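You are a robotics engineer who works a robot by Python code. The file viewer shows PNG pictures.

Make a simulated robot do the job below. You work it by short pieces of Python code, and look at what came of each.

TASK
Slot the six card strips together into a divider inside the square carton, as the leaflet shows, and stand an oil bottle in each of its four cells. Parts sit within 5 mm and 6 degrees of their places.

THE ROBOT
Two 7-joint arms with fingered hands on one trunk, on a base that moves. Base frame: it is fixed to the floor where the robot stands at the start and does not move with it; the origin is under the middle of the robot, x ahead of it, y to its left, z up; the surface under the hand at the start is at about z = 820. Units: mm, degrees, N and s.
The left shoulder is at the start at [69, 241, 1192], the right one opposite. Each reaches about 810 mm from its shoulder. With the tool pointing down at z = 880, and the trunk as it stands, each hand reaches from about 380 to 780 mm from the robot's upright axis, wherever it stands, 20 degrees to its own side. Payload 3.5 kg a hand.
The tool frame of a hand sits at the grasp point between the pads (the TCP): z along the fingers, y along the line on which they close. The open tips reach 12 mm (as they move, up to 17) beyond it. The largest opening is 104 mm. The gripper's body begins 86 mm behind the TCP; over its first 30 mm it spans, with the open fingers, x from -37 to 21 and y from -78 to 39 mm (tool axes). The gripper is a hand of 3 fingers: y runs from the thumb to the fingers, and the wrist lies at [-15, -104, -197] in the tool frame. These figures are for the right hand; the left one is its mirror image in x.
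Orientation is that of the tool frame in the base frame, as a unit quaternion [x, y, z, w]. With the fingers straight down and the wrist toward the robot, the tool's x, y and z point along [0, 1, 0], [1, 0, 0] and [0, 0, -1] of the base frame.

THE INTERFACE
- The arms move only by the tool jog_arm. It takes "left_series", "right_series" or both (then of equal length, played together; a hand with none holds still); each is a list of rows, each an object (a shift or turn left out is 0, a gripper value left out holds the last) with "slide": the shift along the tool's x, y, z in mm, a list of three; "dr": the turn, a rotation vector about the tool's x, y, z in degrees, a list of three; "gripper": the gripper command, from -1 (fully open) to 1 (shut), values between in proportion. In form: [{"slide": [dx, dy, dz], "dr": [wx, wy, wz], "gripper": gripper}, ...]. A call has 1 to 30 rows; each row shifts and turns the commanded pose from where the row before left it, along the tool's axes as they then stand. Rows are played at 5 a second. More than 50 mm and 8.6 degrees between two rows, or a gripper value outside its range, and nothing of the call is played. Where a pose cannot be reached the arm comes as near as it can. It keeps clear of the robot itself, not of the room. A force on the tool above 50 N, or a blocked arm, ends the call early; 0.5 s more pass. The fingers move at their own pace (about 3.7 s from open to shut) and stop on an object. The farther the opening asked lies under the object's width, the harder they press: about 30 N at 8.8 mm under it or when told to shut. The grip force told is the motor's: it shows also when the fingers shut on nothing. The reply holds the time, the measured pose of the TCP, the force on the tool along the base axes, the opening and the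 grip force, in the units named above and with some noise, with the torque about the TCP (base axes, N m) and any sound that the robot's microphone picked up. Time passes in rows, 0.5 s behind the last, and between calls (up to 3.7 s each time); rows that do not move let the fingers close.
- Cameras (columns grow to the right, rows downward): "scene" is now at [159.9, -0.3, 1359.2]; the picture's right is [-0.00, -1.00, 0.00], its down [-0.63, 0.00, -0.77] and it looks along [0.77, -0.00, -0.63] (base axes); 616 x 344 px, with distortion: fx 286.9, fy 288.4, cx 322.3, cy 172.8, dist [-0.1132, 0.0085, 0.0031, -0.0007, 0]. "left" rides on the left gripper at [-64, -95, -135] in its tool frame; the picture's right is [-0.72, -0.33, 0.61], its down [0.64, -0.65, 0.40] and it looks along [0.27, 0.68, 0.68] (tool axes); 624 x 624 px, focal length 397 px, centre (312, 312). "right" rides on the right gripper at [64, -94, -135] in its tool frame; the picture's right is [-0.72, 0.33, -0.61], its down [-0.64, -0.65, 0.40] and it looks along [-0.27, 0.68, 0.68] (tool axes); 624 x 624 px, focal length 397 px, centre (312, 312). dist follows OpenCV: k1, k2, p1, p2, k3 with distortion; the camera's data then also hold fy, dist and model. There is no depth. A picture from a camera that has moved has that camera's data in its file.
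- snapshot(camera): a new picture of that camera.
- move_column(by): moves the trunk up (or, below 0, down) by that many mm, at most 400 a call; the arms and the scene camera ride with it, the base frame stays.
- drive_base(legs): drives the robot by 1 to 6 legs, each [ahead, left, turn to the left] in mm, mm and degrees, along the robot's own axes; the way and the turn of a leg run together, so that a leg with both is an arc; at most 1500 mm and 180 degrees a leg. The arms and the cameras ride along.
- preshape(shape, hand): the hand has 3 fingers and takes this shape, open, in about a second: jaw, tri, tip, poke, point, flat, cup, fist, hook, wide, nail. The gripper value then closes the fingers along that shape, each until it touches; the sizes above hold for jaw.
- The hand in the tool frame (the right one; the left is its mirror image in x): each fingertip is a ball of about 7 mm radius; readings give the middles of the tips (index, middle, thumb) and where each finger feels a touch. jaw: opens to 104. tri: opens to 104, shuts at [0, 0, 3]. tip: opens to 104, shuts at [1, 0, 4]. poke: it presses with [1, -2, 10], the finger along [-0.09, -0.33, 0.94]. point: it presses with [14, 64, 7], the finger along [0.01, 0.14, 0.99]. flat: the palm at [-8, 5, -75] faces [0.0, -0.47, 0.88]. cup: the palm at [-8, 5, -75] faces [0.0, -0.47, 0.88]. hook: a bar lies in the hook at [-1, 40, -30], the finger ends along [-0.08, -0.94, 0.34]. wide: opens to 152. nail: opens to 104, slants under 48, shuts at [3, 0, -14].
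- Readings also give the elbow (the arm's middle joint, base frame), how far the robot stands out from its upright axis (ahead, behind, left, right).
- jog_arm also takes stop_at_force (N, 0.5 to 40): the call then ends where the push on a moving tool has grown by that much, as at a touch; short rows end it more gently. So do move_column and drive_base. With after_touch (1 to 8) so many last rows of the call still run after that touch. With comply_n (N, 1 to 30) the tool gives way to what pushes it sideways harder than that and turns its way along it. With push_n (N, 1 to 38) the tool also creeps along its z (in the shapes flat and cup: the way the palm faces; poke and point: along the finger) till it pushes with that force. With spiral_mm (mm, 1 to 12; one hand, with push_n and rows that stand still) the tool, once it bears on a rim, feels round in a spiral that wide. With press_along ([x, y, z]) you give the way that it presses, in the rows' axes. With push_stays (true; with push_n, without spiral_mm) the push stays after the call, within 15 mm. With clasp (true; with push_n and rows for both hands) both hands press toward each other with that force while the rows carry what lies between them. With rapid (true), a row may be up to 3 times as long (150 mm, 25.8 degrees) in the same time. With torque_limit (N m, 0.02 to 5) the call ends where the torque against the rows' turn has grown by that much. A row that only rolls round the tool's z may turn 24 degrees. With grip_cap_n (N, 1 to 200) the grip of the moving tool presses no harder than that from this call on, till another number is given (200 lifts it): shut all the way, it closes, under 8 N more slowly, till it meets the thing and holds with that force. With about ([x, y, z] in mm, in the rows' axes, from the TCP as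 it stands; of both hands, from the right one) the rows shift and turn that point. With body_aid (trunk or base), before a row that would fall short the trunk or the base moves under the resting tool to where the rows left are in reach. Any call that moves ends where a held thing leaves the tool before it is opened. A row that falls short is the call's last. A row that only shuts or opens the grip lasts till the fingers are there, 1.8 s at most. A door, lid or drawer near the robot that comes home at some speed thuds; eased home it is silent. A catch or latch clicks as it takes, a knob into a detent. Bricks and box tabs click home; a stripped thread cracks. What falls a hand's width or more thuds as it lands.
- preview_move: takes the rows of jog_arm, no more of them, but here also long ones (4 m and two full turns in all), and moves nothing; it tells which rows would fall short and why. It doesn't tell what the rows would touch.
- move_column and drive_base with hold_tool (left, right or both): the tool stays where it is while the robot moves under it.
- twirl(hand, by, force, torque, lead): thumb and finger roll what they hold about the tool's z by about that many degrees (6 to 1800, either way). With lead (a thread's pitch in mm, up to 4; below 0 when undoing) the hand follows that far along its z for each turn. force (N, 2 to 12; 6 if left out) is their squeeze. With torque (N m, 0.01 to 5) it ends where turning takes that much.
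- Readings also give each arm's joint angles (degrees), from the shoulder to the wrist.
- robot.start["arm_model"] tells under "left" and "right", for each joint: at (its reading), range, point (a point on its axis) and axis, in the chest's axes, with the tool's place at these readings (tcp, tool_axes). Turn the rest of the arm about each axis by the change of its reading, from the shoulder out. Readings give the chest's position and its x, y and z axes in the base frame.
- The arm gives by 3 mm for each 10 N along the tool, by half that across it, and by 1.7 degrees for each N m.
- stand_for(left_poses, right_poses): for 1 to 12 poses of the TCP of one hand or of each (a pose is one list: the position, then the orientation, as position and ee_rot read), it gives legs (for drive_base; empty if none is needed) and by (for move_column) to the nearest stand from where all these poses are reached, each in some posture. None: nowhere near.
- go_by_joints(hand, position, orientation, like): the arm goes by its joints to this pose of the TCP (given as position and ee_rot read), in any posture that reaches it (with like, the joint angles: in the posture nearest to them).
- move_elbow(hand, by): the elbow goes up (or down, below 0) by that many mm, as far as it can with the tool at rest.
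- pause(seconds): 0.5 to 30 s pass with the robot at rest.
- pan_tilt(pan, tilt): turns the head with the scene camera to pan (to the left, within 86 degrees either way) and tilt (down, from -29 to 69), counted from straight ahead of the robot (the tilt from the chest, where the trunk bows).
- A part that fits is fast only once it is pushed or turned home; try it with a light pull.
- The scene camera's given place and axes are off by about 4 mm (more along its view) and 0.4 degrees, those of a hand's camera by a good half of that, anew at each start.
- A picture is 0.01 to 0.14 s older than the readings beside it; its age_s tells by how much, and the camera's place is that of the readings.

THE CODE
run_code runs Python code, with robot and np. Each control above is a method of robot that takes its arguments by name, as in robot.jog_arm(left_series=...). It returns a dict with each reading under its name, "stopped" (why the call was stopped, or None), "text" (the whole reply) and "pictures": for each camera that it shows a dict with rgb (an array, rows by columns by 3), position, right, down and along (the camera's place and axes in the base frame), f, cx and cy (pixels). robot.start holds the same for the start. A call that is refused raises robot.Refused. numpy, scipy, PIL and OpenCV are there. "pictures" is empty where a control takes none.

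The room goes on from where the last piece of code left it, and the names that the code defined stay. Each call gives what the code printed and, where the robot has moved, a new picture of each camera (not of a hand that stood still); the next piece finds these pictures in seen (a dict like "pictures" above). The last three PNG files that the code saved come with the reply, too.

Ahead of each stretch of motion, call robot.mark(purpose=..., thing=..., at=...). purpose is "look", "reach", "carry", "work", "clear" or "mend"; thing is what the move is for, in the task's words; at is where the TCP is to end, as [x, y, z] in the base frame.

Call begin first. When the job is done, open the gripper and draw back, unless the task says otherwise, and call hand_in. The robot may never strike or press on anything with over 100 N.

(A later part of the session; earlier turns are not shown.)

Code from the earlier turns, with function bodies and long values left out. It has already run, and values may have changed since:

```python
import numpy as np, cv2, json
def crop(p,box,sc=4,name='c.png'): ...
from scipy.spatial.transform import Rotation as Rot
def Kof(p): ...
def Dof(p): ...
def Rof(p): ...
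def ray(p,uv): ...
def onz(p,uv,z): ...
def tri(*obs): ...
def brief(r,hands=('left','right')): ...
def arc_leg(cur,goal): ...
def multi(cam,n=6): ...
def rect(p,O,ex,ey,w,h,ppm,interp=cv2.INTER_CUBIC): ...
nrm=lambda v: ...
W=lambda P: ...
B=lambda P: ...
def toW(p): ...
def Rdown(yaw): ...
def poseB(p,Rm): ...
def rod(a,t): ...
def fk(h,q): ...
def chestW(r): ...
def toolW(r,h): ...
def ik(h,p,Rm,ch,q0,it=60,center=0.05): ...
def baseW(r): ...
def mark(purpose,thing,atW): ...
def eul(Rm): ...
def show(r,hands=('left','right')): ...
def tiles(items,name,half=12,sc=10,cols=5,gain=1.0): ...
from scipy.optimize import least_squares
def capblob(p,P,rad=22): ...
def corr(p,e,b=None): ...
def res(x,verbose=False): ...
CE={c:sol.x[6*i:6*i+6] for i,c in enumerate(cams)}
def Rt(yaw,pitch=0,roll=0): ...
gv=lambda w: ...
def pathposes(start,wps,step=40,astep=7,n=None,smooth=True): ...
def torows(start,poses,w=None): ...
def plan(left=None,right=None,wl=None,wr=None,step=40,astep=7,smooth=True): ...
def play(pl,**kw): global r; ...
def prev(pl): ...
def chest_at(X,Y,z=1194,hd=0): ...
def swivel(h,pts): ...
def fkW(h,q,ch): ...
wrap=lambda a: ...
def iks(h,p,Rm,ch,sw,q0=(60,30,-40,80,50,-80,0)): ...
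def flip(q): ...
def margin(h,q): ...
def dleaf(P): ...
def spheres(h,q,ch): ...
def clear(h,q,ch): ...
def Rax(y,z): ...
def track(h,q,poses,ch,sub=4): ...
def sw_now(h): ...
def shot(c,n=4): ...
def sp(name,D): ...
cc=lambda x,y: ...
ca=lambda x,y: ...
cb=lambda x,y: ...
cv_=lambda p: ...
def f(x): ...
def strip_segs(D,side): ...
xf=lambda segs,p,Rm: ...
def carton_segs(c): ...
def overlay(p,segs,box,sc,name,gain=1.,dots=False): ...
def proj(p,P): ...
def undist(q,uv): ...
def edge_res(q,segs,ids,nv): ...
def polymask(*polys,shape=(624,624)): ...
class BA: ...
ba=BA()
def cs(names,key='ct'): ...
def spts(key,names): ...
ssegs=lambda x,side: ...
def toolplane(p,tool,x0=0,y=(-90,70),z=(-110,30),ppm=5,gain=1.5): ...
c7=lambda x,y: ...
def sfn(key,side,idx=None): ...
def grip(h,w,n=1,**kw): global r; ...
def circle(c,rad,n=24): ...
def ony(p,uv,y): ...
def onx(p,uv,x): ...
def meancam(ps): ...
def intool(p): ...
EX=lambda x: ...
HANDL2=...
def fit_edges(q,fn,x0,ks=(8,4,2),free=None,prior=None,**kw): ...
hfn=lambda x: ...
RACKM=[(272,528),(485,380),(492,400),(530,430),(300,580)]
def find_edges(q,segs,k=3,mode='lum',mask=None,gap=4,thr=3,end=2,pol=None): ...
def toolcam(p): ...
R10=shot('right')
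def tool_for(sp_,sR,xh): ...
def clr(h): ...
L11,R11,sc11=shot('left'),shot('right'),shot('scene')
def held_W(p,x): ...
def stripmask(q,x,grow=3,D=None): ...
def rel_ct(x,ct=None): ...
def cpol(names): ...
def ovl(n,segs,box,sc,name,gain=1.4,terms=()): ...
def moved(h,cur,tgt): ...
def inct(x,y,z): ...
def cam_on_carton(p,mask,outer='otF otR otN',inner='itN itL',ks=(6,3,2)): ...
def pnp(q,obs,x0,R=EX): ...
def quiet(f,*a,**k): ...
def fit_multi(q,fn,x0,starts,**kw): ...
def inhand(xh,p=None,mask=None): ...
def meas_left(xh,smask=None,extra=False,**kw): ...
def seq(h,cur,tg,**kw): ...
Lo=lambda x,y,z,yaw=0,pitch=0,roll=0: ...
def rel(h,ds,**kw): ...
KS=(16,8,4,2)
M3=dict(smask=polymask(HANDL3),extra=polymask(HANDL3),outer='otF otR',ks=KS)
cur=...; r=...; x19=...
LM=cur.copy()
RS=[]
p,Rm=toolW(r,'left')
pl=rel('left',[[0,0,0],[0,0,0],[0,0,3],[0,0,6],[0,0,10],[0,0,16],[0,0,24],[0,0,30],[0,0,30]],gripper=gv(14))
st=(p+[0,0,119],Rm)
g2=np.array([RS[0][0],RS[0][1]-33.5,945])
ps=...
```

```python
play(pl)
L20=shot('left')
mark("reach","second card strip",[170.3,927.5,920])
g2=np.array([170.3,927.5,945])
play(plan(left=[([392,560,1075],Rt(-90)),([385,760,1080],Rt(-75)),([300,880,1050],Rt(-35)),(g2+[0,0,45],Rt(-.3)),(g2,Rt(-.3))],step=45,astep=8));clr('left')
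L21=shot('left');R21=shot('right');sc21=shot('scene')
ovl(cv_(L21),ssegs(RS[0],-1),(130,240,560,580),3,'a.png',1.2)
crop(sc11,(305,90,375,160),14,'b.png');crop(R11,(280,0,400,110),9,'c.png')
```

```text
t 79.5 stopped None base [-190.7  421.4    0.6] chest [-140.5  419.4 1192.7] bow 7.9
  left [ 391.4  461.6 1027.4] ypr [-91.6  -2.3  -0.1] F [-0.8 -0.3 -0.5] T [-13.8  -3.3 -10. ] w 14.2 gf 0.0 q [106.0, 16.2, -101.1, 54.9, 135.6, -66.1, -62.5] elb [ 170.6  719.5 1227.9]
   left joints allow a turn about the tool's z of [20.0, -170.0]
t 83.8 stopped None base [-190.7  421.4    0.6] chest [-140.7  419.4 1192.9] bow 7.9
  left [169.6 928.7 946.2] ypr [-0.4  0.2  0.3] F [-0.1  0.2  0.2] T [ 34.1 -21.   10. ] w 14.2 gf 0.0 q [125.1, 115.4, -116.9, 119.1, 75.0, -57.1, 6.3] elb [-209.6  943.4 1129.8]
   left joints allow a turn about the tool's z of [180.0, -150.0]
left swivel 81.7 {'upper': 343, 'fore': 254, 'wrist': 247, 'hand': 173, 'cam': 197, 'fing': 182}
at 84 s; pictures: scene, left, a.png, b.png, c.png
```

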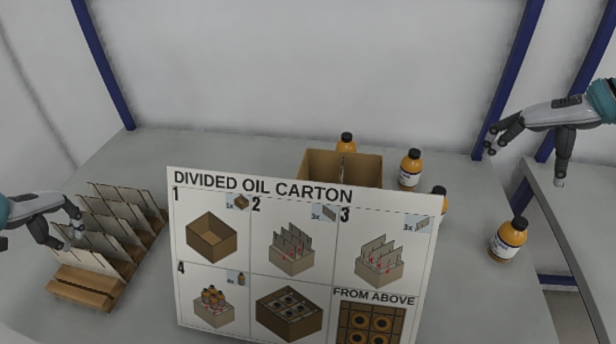

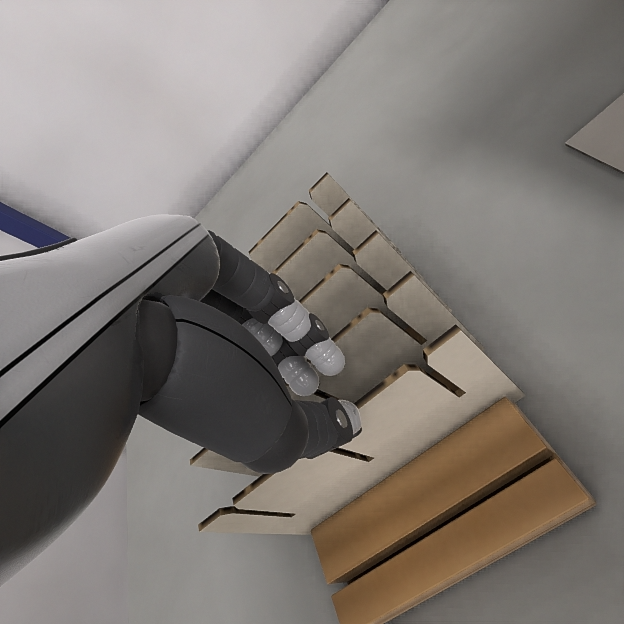

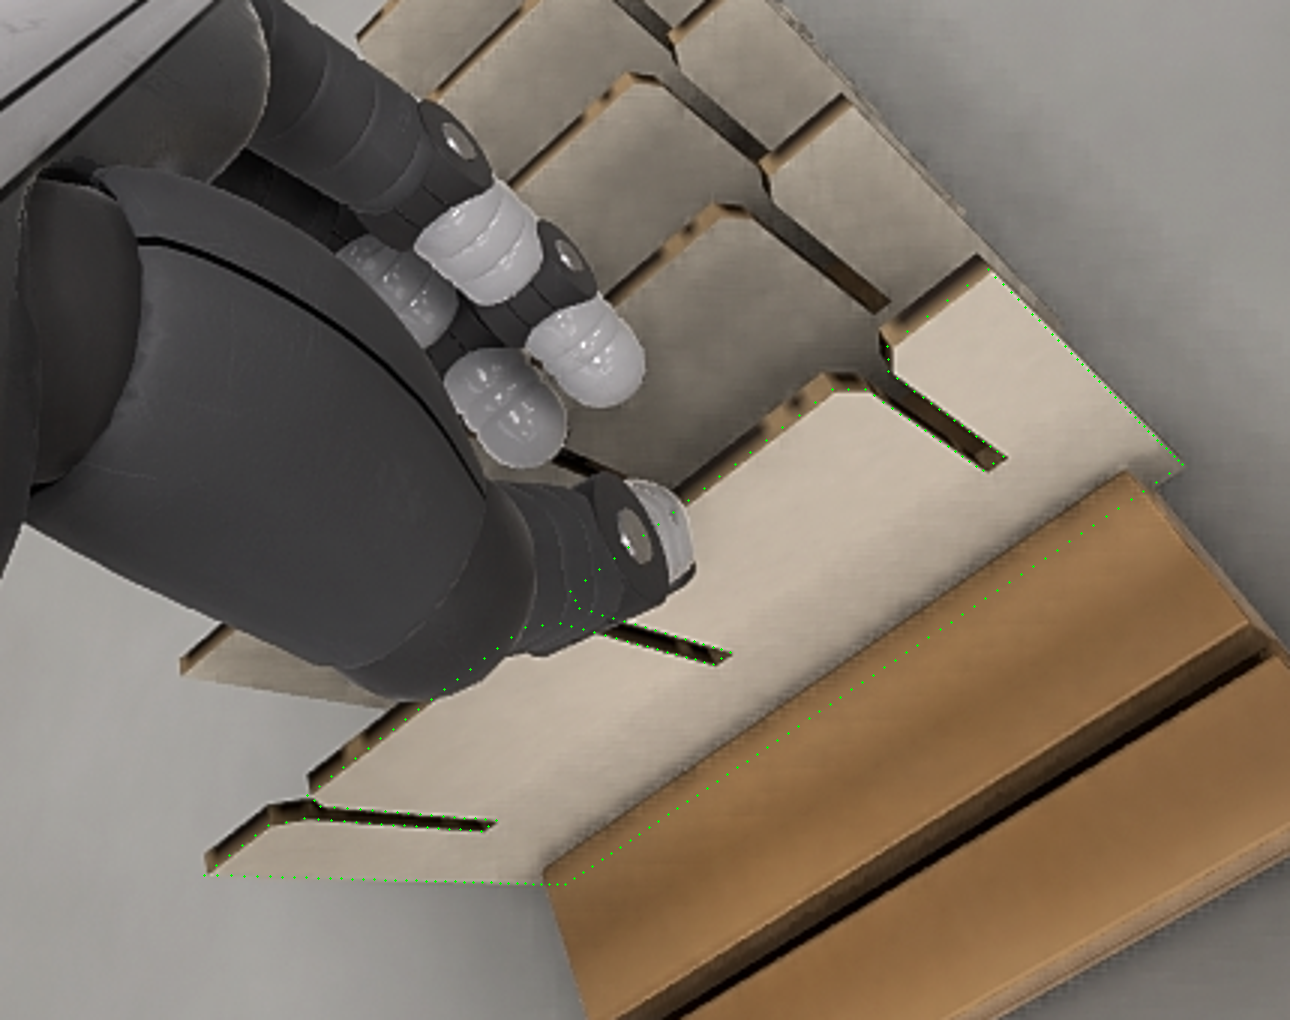

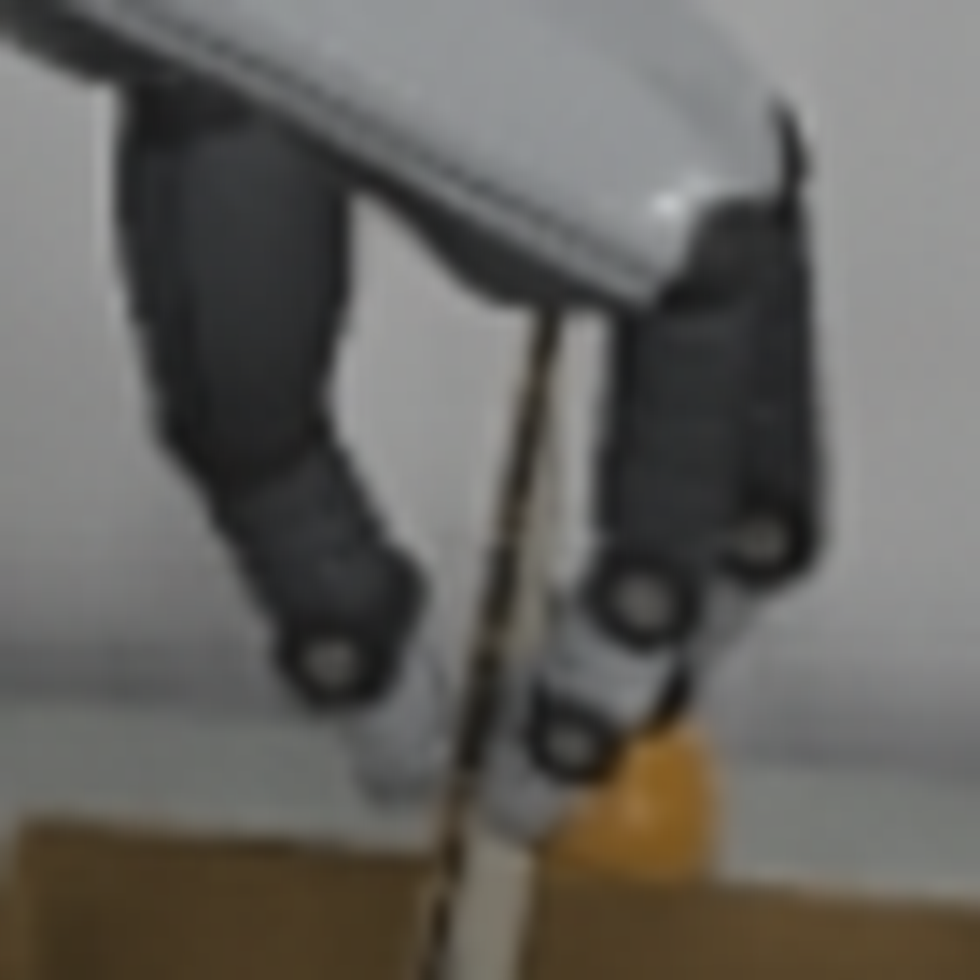

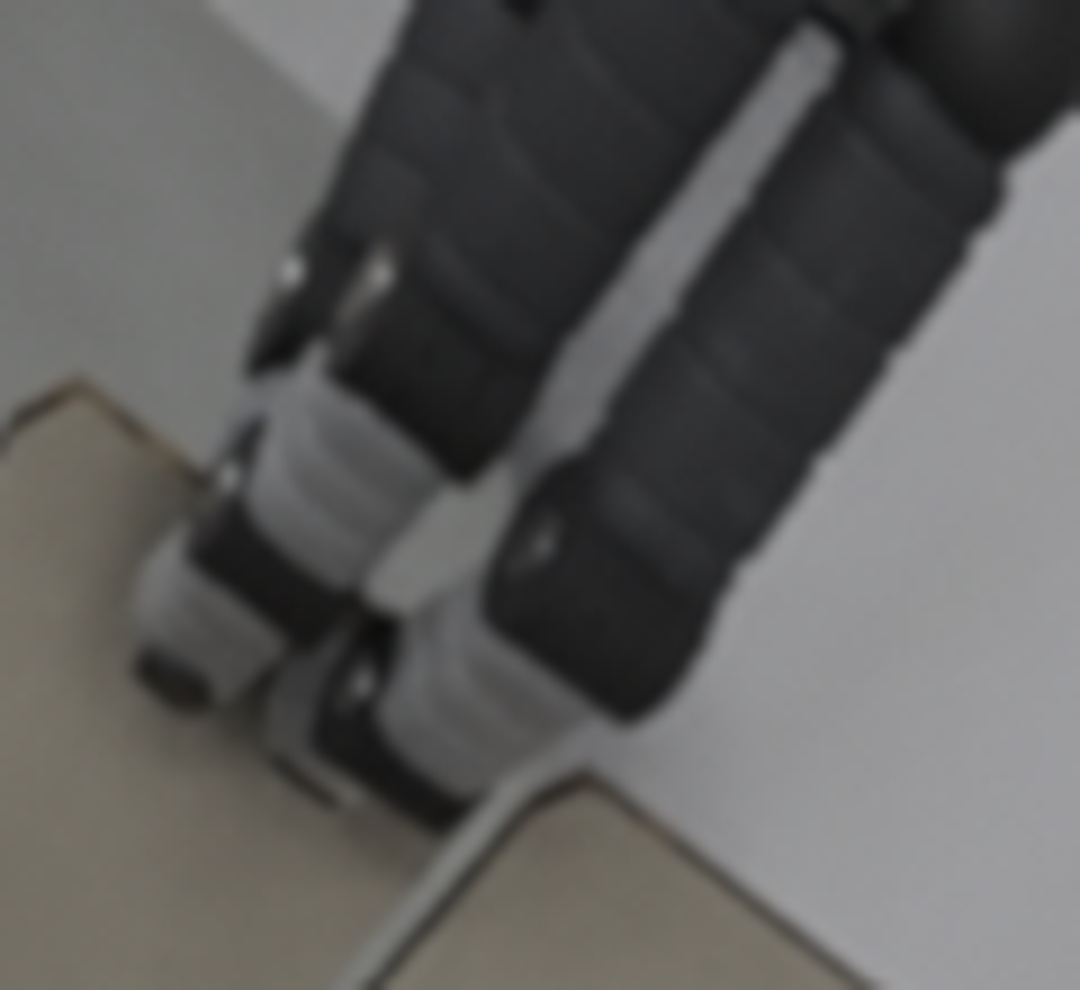

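```python
qs,qr,ql=ba.cam('sc11'),ba.cam('R11'),ba.cam('L11');qs=corr(sc11,CE['scene']+ba.v['vsc10'],ba.v['st2'])
qt=cv_(intool(L11));M=Rof(ql)@Rof(qt).T;T0=ql['position']-M@qt['position'];tt=lambda P:(P-T0)@M
fs=lambda x,y:(305+x/14,90+y/14);fr=lambda x,y:(280+x/9,y/9);fl=lambda x,y:(220+(x-540)/3,260+y/3)
for n,ob in dict(iPIP=[(qs,fs(646,601)),(qr,fr(362,295)),(ql,fl(741,100))],iDIP=[(qs,fs(574,743)),(qr,fr(222,488)),(ql,fl(855,221))],mPIP=[(qs,fs(760,538)),(qr,fr(535,540))],tIP=[(qs,fs(331,660)),(qr,fr(278,290)),(ql,fl(883,405))]).items():
    P,e=tri(*ob);print(n,tt(P),e)
def ontool(q,uv,x):
    o,d=ray(q,uv);o=tt(o);d=d@M;return o+d*(x-o[0])/d[0]
print('mDIP ray',[ontool(qr,fr(360,690),x) for x in(4,6,8,10)])
print('mDIP outer',[ontool(qs,fs(690,690),x) for x in(7,14,21)],'iDIP outer',ontool(qs,fs(622,743),-15),'tIP outer',ontool(qs,fs(275,660),-10),'mPIP outer',ontool(qs,fs(818,538),10))
print('thumb tip outer',ontool(qs,fs(358,770),0),ontool(qs,fs(340,715),0))
```

```text
iPIP [-15.7  24.4 -35.9] [0.2, 0.2, 0.1]
iDIP [-13.4  15.4 -12.5] [0.2, 0.2, 0.1]
mPIP [  4.4  37.2 -32.9] [0.2, 0.2]
tIP [ -8.1 -16.3 -18.9] [0.3, 0.1, 0.2]
mDIP ray [array([ 4. , 26.9, -9.7]), array([ 6. , 22.1, -7.9]), array([ 8. , 17.4, -6. ]), array([10. , 12.6, -4.2])]
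mDIP outer [array([ 7. , 28.8, -6.7]), array([14. , 28.4, -1.6]), array([21. , 27.9,  3.5])] iDIP outer [-15.   21.7 -14. ] tIP outer [-10.  -23.  -20.2] mPIP outer [ 10.   44.4 -29.4]
thumb tip outer [  0.  -14.5   4.2] [ -0.  -16.6  -4.6]
at 84 s; pictures: none, as the robot has not moved
```

```python
HANDL4=[(0,250),(150,205),(215,215),(305,280),(352,345),(350,380),(372,398),(368,442),(280,480),(245,478),(135,420),(100,490),(0,600)]
def rackfit(x0W,p=None):
    p=p or shot('left');P,Rm=p['tool'];x0=np.r_[(x0W[:3]-P)@Rm,Rot.from_matrix(Rm.T@Rt(*x0W[3:])).as_euler('xyz',degrees=True)];hm=polymask(HANDL4)
    xh=fit_edges(cv_(intool(p)),lambda x:hfn(x),x0,ks=(6,3,2),mode='blue',mask=lambda Q,u:hm[int(u[1]),int(u[0])] or Q[2]>x0[2]+85,pol='face')
    return np.r_[P+Rm@xh[:3],eul(Rm@EX(xh[3:]))]
sw_=rackfit(RS[0],L21);print(sw_)
tp,tR=tool_for(sw_[:3],Rt(sw_[3]),np.array([34,.6,-3.5,2.3,0,0]));print(tp)
play(plan(left=[(tp+[0,0,16],tR),(tp,tR)],step=8))
grip('left',0,n=3,grip_cap_n=200)
L22=shot('left');x22=inhand([34,.6,-3.5,2.3,0,0],L22,polymask(HANDL2,RACKM))
```

```text
fit [31.77, -1.32, 22.79, -0.21, -0.41, 0.09] n 151 med 0.07
[168.4 960.6 923.6  -0.5  -0.   -0.1]
[167.7 926.6 920. ]
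t 85.1 stopped None base [-190.7  421.4    0.6] chest [-140.6  419.4 1192.9] bow 7.9
  left [169.6 926.4 919.4] ypr [-0.5 -2.1 -0.1] F [-1.  -0.9 -0.6] T [41.3  9.8  0. ] w 14.2 gf 0.0 q [123.9, 117.1, -121.6, 119.2, 72.3, -49.7, 6.1] elb [-223.3  940.8 1123.8]
   left joints allow a turn about the tool's z of [180.0, -140.0]
t 86.7 stopped None base [-190.7  421.4    0.6] chest [-140.6  419.4 1192.9] bow 7.9
  left [169.8 926.5 919.7] ypr [-0.4 -2.2 -0.1] F [-0.2 -0.1  0.6] T [  1.3 -36.   20. ] w 0.8 gf 29.8 q [124.0, 117.2, -121.6, 119.2, 72.3, -49.7, 6.2] elb [-223.3  940.8 1123.8]
   left_mean force [0.2, 0.05, 0.09]
   left_touch [[-6.1, 1.4, 3.2], [8.7, 1.2, 2.1], [-1.0, -3.1, 1.9]]
   right_mean force [-0.07, 0.27, -0.03]
   left joints allow a turn about the tool's z of [180.0, -140.0]
  tips [[-6.1, 5.1, 4.2], [8.5, 4.7, 3.4], [0.2, -8.1, 2.0]]
fit [34.51, -0.2, -4.23, 2.78, -0.23, 0.18] inliers 191
at 87 s; pictures: scene, left
```

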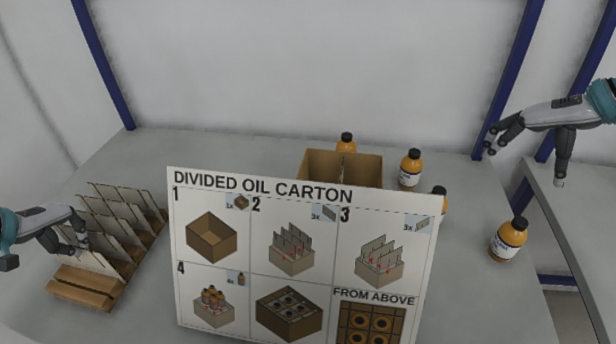

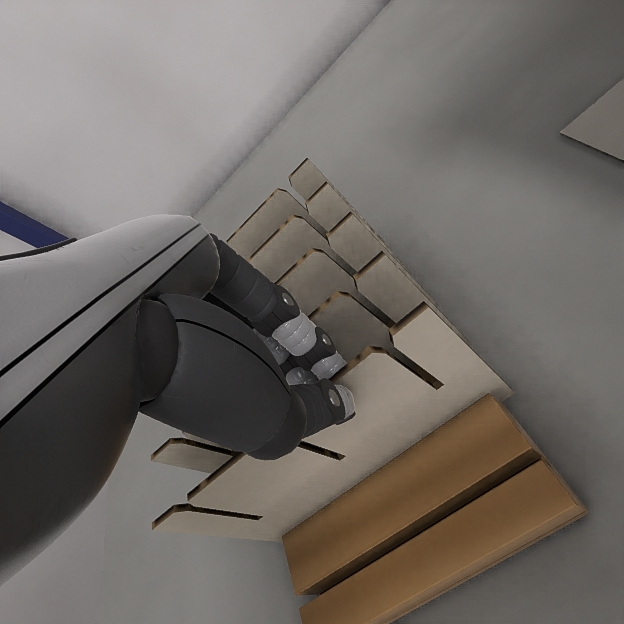

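```python
def check(h,ps,xh=None):
    qs=track(h,r[h+'_joint angles'],ps,chestW(r));out=[]
    for (p,Rm),q in zip(ps,qs):
        c=min(clear(h,q,chestW(r)).values())
        if xh is not None:
            G=np.array([[a,0,b] for a in np.linspace(-88.5,88.5,9) for b in np.linspace(0,110,5)])@EX(xh[3:]).T+xh[:3];c=min(c,int(dleaf(G@Rm.T+p).min()))
        out.append((c,int(margin(h,q))))
    print('leaflet clearance',[o[0] for o in out],'joint margin',[o[1] for o in out],'end swivel',round(float(swivel(h,fkW(h,qs[-1],chestW(r))[2]))));return min(o[0] for o in out)
def liftpath(wps,step=38,astep=7.5):
    p,Rm=toolW(r,'left');ps=[(p+[0,0,z],Rm) for z in (4,12,24,42,66,94)];return ps+pathposes(ps[-1],[(p+[0,-10,130],Rm)]+wps,step=step,astep=astep)
def Lf(y,zb,lean,yaw=0,x=0):   # strip by its foot: centre y, height of foot over the rim
    Rm=Rt(-90+ba.v['ct'][2]+yaw,lean,0);return np.r_[inct(x,y,zb)-Rm@[0,0,110],eul(Rm)]
t_=Lf(-62,6,-6,9);tp,tR=tool_for(t_[:3],Rt(*t_[3:]),x22)
ps=liftpath([([300,865,1075],Rt(-42,-3)),([385,780,1080],Rt(-75,-5)),([396,680,1070],tR),(tp+[0,25,12],tR),(tp,tR)])
pl={'left_series':torows(toolW(r,'left'),ps)};print(len(ps))
if check('left',ps,x22)>35:
    mark("carry","second card strip",[394,408,912]);play(pl);clr('left');print(r['left_fingertips'])
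    L23,q23,x23,cur=meas_left(x22,outer='otF otR',ks=KS)
    ovl(q23,cs('otF otR otN otL itN itL itF itR')(ba.v)+list(ssegs(cur,-1))+list(ssegs(LM,-1)),(130,250,624,624),3,'a.png',1.4)
```

```text
28
leaflet clearance [144, 144, 143, 143, 143, 143, 139, 129, 121, 114, 107, 102, 95, 85, 76, 72, 72, 72, 75, 78, 79, 79, 79, 79, 79, 80, 81, 82] joint margin [24, 24, 23, 23, 22, 22, 22, 24, 29, 34, 40, 39, 38, 39, 34, 29, 26, 24, 23, 22, 22, 23, 23, 24, 25, 25, 26, 26] end swivel 105
t 92.8 stopped None base [-190.7  421.4    0.6] chest [-140.5  419.5 1192.3] bow 7.9
  left [ 387.8  404.6 1037.1] ypr [-81.6  -8.7   0.3] F [ 0.3 -1.6 -0.4] T [ 2.  22.3  0. ] w 0.1 gf 29.9 q [108.6, 16.0, -104.8, 64.6, 137.5, -49.0, -49.6] elb [ 170.7  716.1 1239.3]
   left_touch [[-7.1, 0.9, 2.7], [11.6, 1.1, 3.2], [-1.2, -2.1, 1.9]]
   left joints allow a turn about the tool's z of [30.0, -50.0]
left swivel 105.4 {'upper': 143, 'fore': 116, 'wrist': 150, 'hand': 106, 'cam': 81, 'fing': 105}
[[-7.8, 4.1, 4.1], [10.9, 5.3, 3.3], [-0.6, -8.4, 2.3]]
fit [34.33, 0.76, -3.77, 6.32, -1.26, 1.14] inliers 243
left view shift [-0.98, 0.65, 0.43, -0.03, -0.06, -0.07] n [[17, 2], [47]] med 0.08
strip [423.62, 410.41, 1040.31, -82.82, -2.38, -0.87]
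corners in carton (slotted -,+ ; plain -,+): [[-91.5, -64.3, 116.9], [83.5, -39.9, 114.2], [-92.6, -69.0, 7.1], [82.5, -44.7, 4.4]] inner half 89.13
at 93 s; pictures: scene, left, a.png
```

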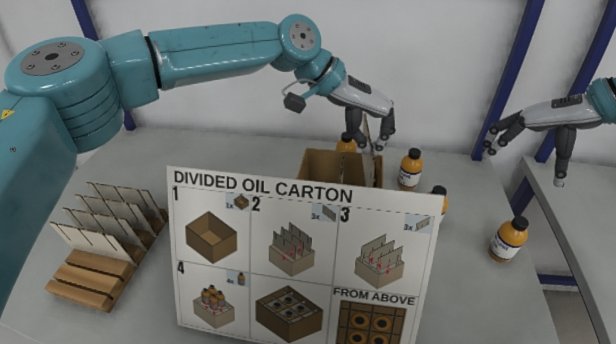

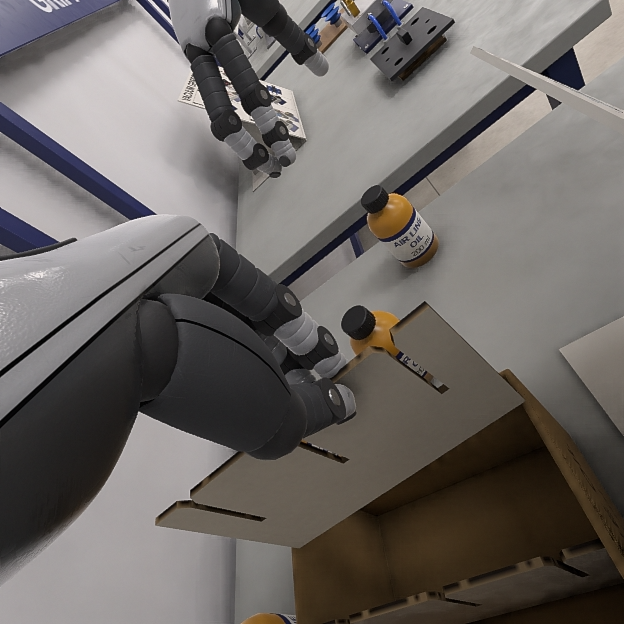

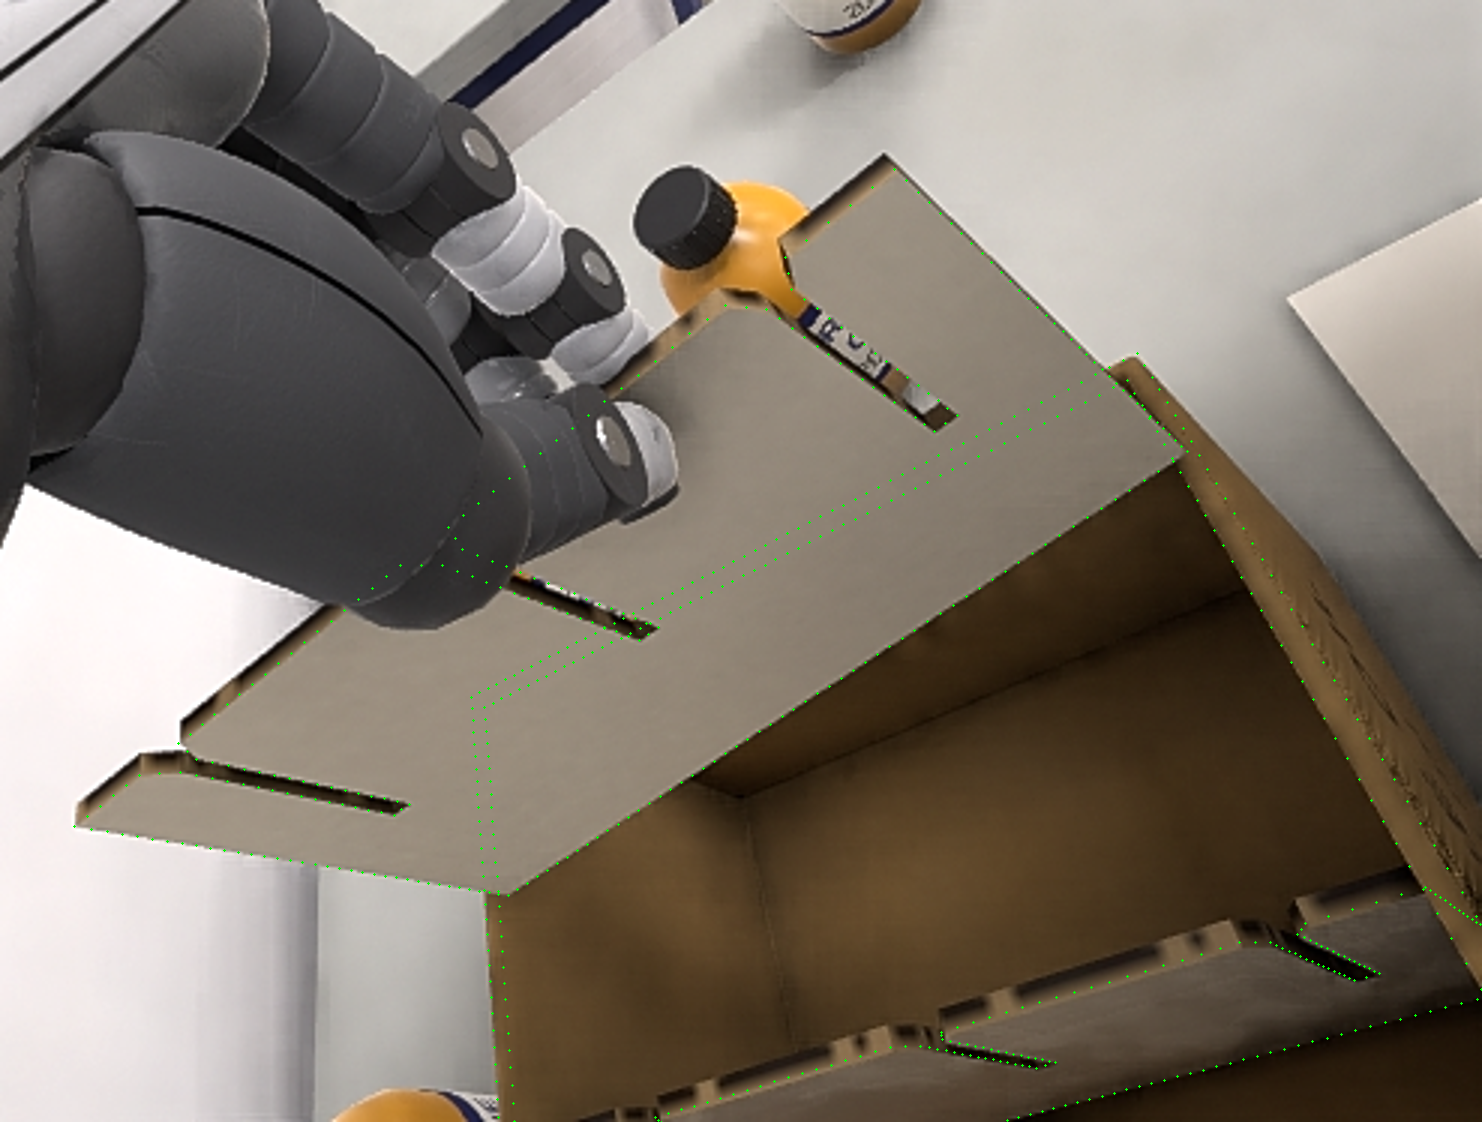

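```python
def digits(w):
    a=0 if w is None else w/2   # None: shut on a strip
    return {'mid':np.array([[11,7.6+a,3.6],[12,22+.85*a,-7.9],[13,37.2+.55*a,-32.9]]),'idx':np.array([[-6,7.6+a,3.9],[-7,15.4+.85*a,-12.5],[-8,24.4+.55*a,-35.9]]),'th':np.array([[0,-6.1-(0 if w is None else a+1.7),3],[0,-16.3-(0 if w is None else .8*(a+1.7)),-18.9],[0,-28-.5*a,-50]])}
def wallgap(P,Rm,w,h='left'):
    c=ba.v['ct'];Z=Rot.from_euler('z',c[2],degrees=True).as_matrix();out={};ih=c[3]/2-c[6]
    for k,ch_ in digits(w).items():
        G=np.r_[np.linspace(ch_[0],ch_[1],20),np.linspace(ch_[1],ch_[2],20)]*[1 if h=='left' else -1,1,1];G=(G@Rm.T+P-[c[0],c[1],c[4]])@Z
        dy=ih-np.abs(G[:,:2]).max(1);d=np.where(G[:,2]>0,np.hypot(np.maximum(dy,0),G[:,2]),dy);out[k]=(round(float(d.min()-7.3),1),np.round(G[0],1).tolist())
    return out
for lean in(-3,-4,-5,-6):
    t_=Lf(-65,-119,lean);P,Rm=tool_for(t_[:3],Rt(*t_[3:]),x23);print(lean,wallgap(P,Rm,8),clear('left',track('left',r['left_joint angles'],pathposes(toolW(r,'left'),[(P,Rm)]),chestW(r))[-1],chestW(r)))
REFS=[LM]
def cam_on_carton(p,mask,outer='otF otR',inner='itN itL',ks=KS,refs=None):
    e=np.zeros(6);cam=lambda e:corr(p,CE[p['cam']]+e,ba.v['st2'])
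    for k in ks:
        q=cam(e);E=[]
        for names,mode in((outer,'sat'),(inner,'red')):
            if names:S=cs(names)(ba.v);ids,uv=find_edges(q,S,k=k,mode=mode,mask=mask,pol=cpol(names));E.append((S,ids,undist(q,uv)))
        for x in (REFS if refs is None else refs):
            if k<=4:
                side=np.sign((q['position']-x[:3])@Rt(*x[3:])[:,1]);S=ssegs(x,side);ids,uv=find_edges(q,S,k=k,mode='blue',mask=lambda P,u:mask[int(u[1]),int(u[0])] or P[2]<855,pol='face',gap=6);E.append((S,ids,undist(q,uv)))
        o=least_squares(lambda e:np.r_[np.concatenate([edge_res(cam(e),*a) for a in E]),.7*e/[3,3,1.5,.15,.15,.15]],e,loss='soft_l1',f_scale=.5);e=o.x
    print(p['cam'],'view shift',np.round(e,2).tolist(),'n',[np.bincount(a[1]).tolist() if len(a[0])<8 else len(a[1]) for a in E],'med',round(float(np.median(np.abs(o.fun))),2));return cam(e)
L23,q23,x23,cur=meas_left(x23)
tg=[Lf(-59,5,-3.5,9,-2),Lf(-60,4,-4,9.5),Lf(-60,2,-4,9.5),Lf(-60,-2,-4,9.5),Lf(-60,-10,-4,9.5),Lf(-62,-20,-4,7),Lf(-64,-30,-4,4),Lf(-64,-40,-4,3)]
play(seq('left',cur,tg),stop_at_force=2.0);clr('left')
L24,q24,x24,cur=meas_left(x23)
```

```text
-3 {'mid': (-2.4, [-22.9, -71.7, -15.1]), 'idx': (5.4, [-39.9, -72.1, -15.7]), 'th': (33.1, [-34.4, -48.7, -18.5])} {'upper': 70, 'fore': 15, 'wrist': 99, 'hand': 104, 'cam': 50, 'fing': 135}
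-4 {'mid': (-0.3, [-22.9, -69.9, -15.0]), 'idx': (7.5, [-39.9, -70.3, -15.6]), 'th': (34.8, [-34.4, -47.0, -18.8])} {'upper': 69, 'fore': 13, 'wrist': 99, 'hand': 104, 'cam': 51, 'fing': 136}
-5 {'mid': (1.8, [-22.9, -68.0, -14.9]), 'idx': (9.6, [-39.9, -68.5, -15.5]), 'th': (36.6, [-34.4, -45.2, -19.1])} {'upper': 68, 'fore': 10, 'wrist': 99, 'hand': 104, 'cam': 52, 'fing': 136}
-6 {'mid': (3.9, [-22.9, -66.2, -14.9]), 'idx': (11.7, [-39.9, -66.7, -15.5]), 'th': (38.3, [-34.4, -43.5, -19.5])} {'upper': 66, 'fore': 8, 'wrist': 99, 'hand': 104, 'cam': 54, 'fing': 137}
fit [34.32, 0.76, -3.78, 6.32, -1.26, 1.14] inliers 244
left view shift [-0.33, 0.97, 0.36, 0.02, -0.24, -0.16] n [[17, 2], [47], 54] med 0.16
strip [423.59, 410.63, 1040.18, -82.71, -2.56, -0.83]
corners in carton (slotted -,+ ; plain -,+): [[-91.5, -64.2, 116.7], [83.5, -39.5, 114.1], [-92.4, -69.3, 6.9], [82.6, -44.6, 4.4]] inner half 89.13
t 95.7 stopped None base [-190.7  421.4    0.6] chest [-140.5  420.1 1193.1] bow 7.9
  left [392.8 403.7 989.7] ypr [-87.  -10.2   1. ] F [-0.6 -0.4 -0.1] T [ 17.7  47.8 -10. ] w 0.1 gf 29.8 q [100.9, 14.3, -102.2, 58.4, 138.7, -51.0, -61.5] elb [ 174.2  708.2 1199.5]
   left_touch [[-7.2, 1.2, 2.2], [12.0, 0.7, 2.6], [-0.2, -2.4, 1.8]]
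   left joints allow a turn about the tool's z of [20.0, -40.0]
left swivel 101.5 {'upper': 108, 'fore': 74, 'wrist': 127, 'hand': 100, 'cam': 52, 'fing': 111}
fit [34.72, 0.78, -4.03, 6.8, -1.23, 1.38] inliers 250
left view shift [1.1, -0.58, 0.78, 0.06, -0.16, -0.04] n [[18, 4], [51], 66] med 0.15
strip [428.98, 407.13, 994.3, -88.19, -3.58, 0.14]
corners in carton (slotted -,+ ; plain -,+): [[-86.9, -59.3, 69.3], [89.7, -51.3, 69.8], [-86.3, -66.2, -40.3], [90.3, -58.1, -39.9]] inner half 89.13
at 96 s; pictures: scene, left
```

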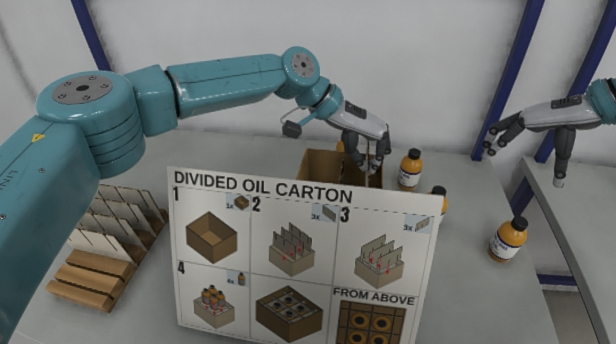

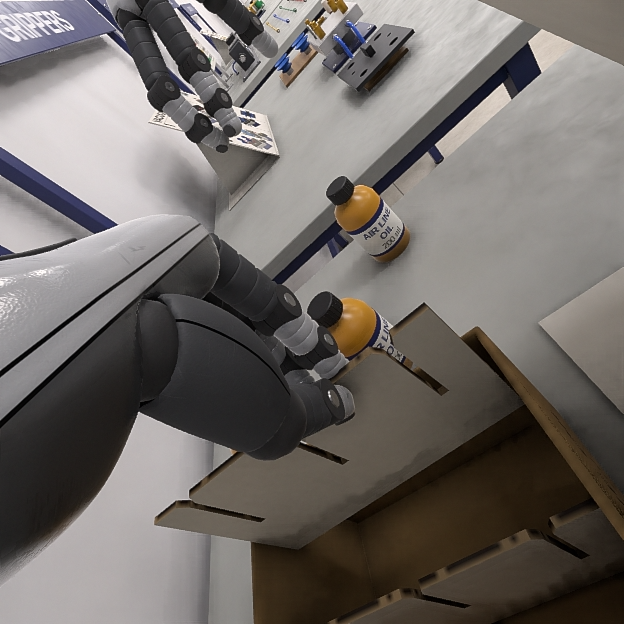

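```python
def flow(p0,p1,box):
    a=p0['rgb'][box[1]:box[3],box[0]:box[2]].astype(np.float32).mean(2);b=p1['rgb'][box[1]:box[3],box[0]:box[2]].astype(np.float32).mean(2)
    w=np.eye(2,3,dtype=np.float32);_,w=cv2.findTransformECC(a,b,w,cv2.MOTION_TRANSLATION);return np.round(w[:,2].astype(float),2).tolist()
R24=shot('right');sc24=shot('scene')
print('carton NR foot',flow(R10,R24,(125,235,175,285)),'FR foot',flow(R10,R24,(255,280,305,320)),'bottle',flow(R10,R24,(180,330,285,415)),'leaflet',flow(R10,R24,(60,200,120,310)))
q=corr(sc24,CE['scene']+ba.v['vsc10'],ba.v['st2']);pts=fkW('left',r['left_joint angles'],chestW(r))[2];a=nrm(pts[5]-pts[3]);n=nrm(np.cross(a,pts[3]-q['position']))
ovl(q,[(pts[3]+n*k,pts[5]+n*k) for k in(-45,-30,0,30,45)],(60,0,420,220),4,'a.png',1.2)
ovl(q24,cs('otF otR otN otL itN itL itF itR ibR ibF ivFR')(ba.v)+list(ssegs(cur,-1))+list(ssegs(LM,-1)),(130,250,624,624),3,'b.png',1.6)
ovl(corr(R24,CE['right']+ba.v['vR11'],ba.v['st2']),cs('otF otR otN otL obR obN ovNL ovFR')(ba.v)+list(ssegs(cur,1)),(130,0,450,320),4,'c.png')
```

```text
carton NR foot [-0.16, 0.03] FR foot [-0.4, -0.11] bottle [-0.31, -0.01] leaflet [-0.2, -0.04]
at 96 s; pictures: a.png, b.png, c.png
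```

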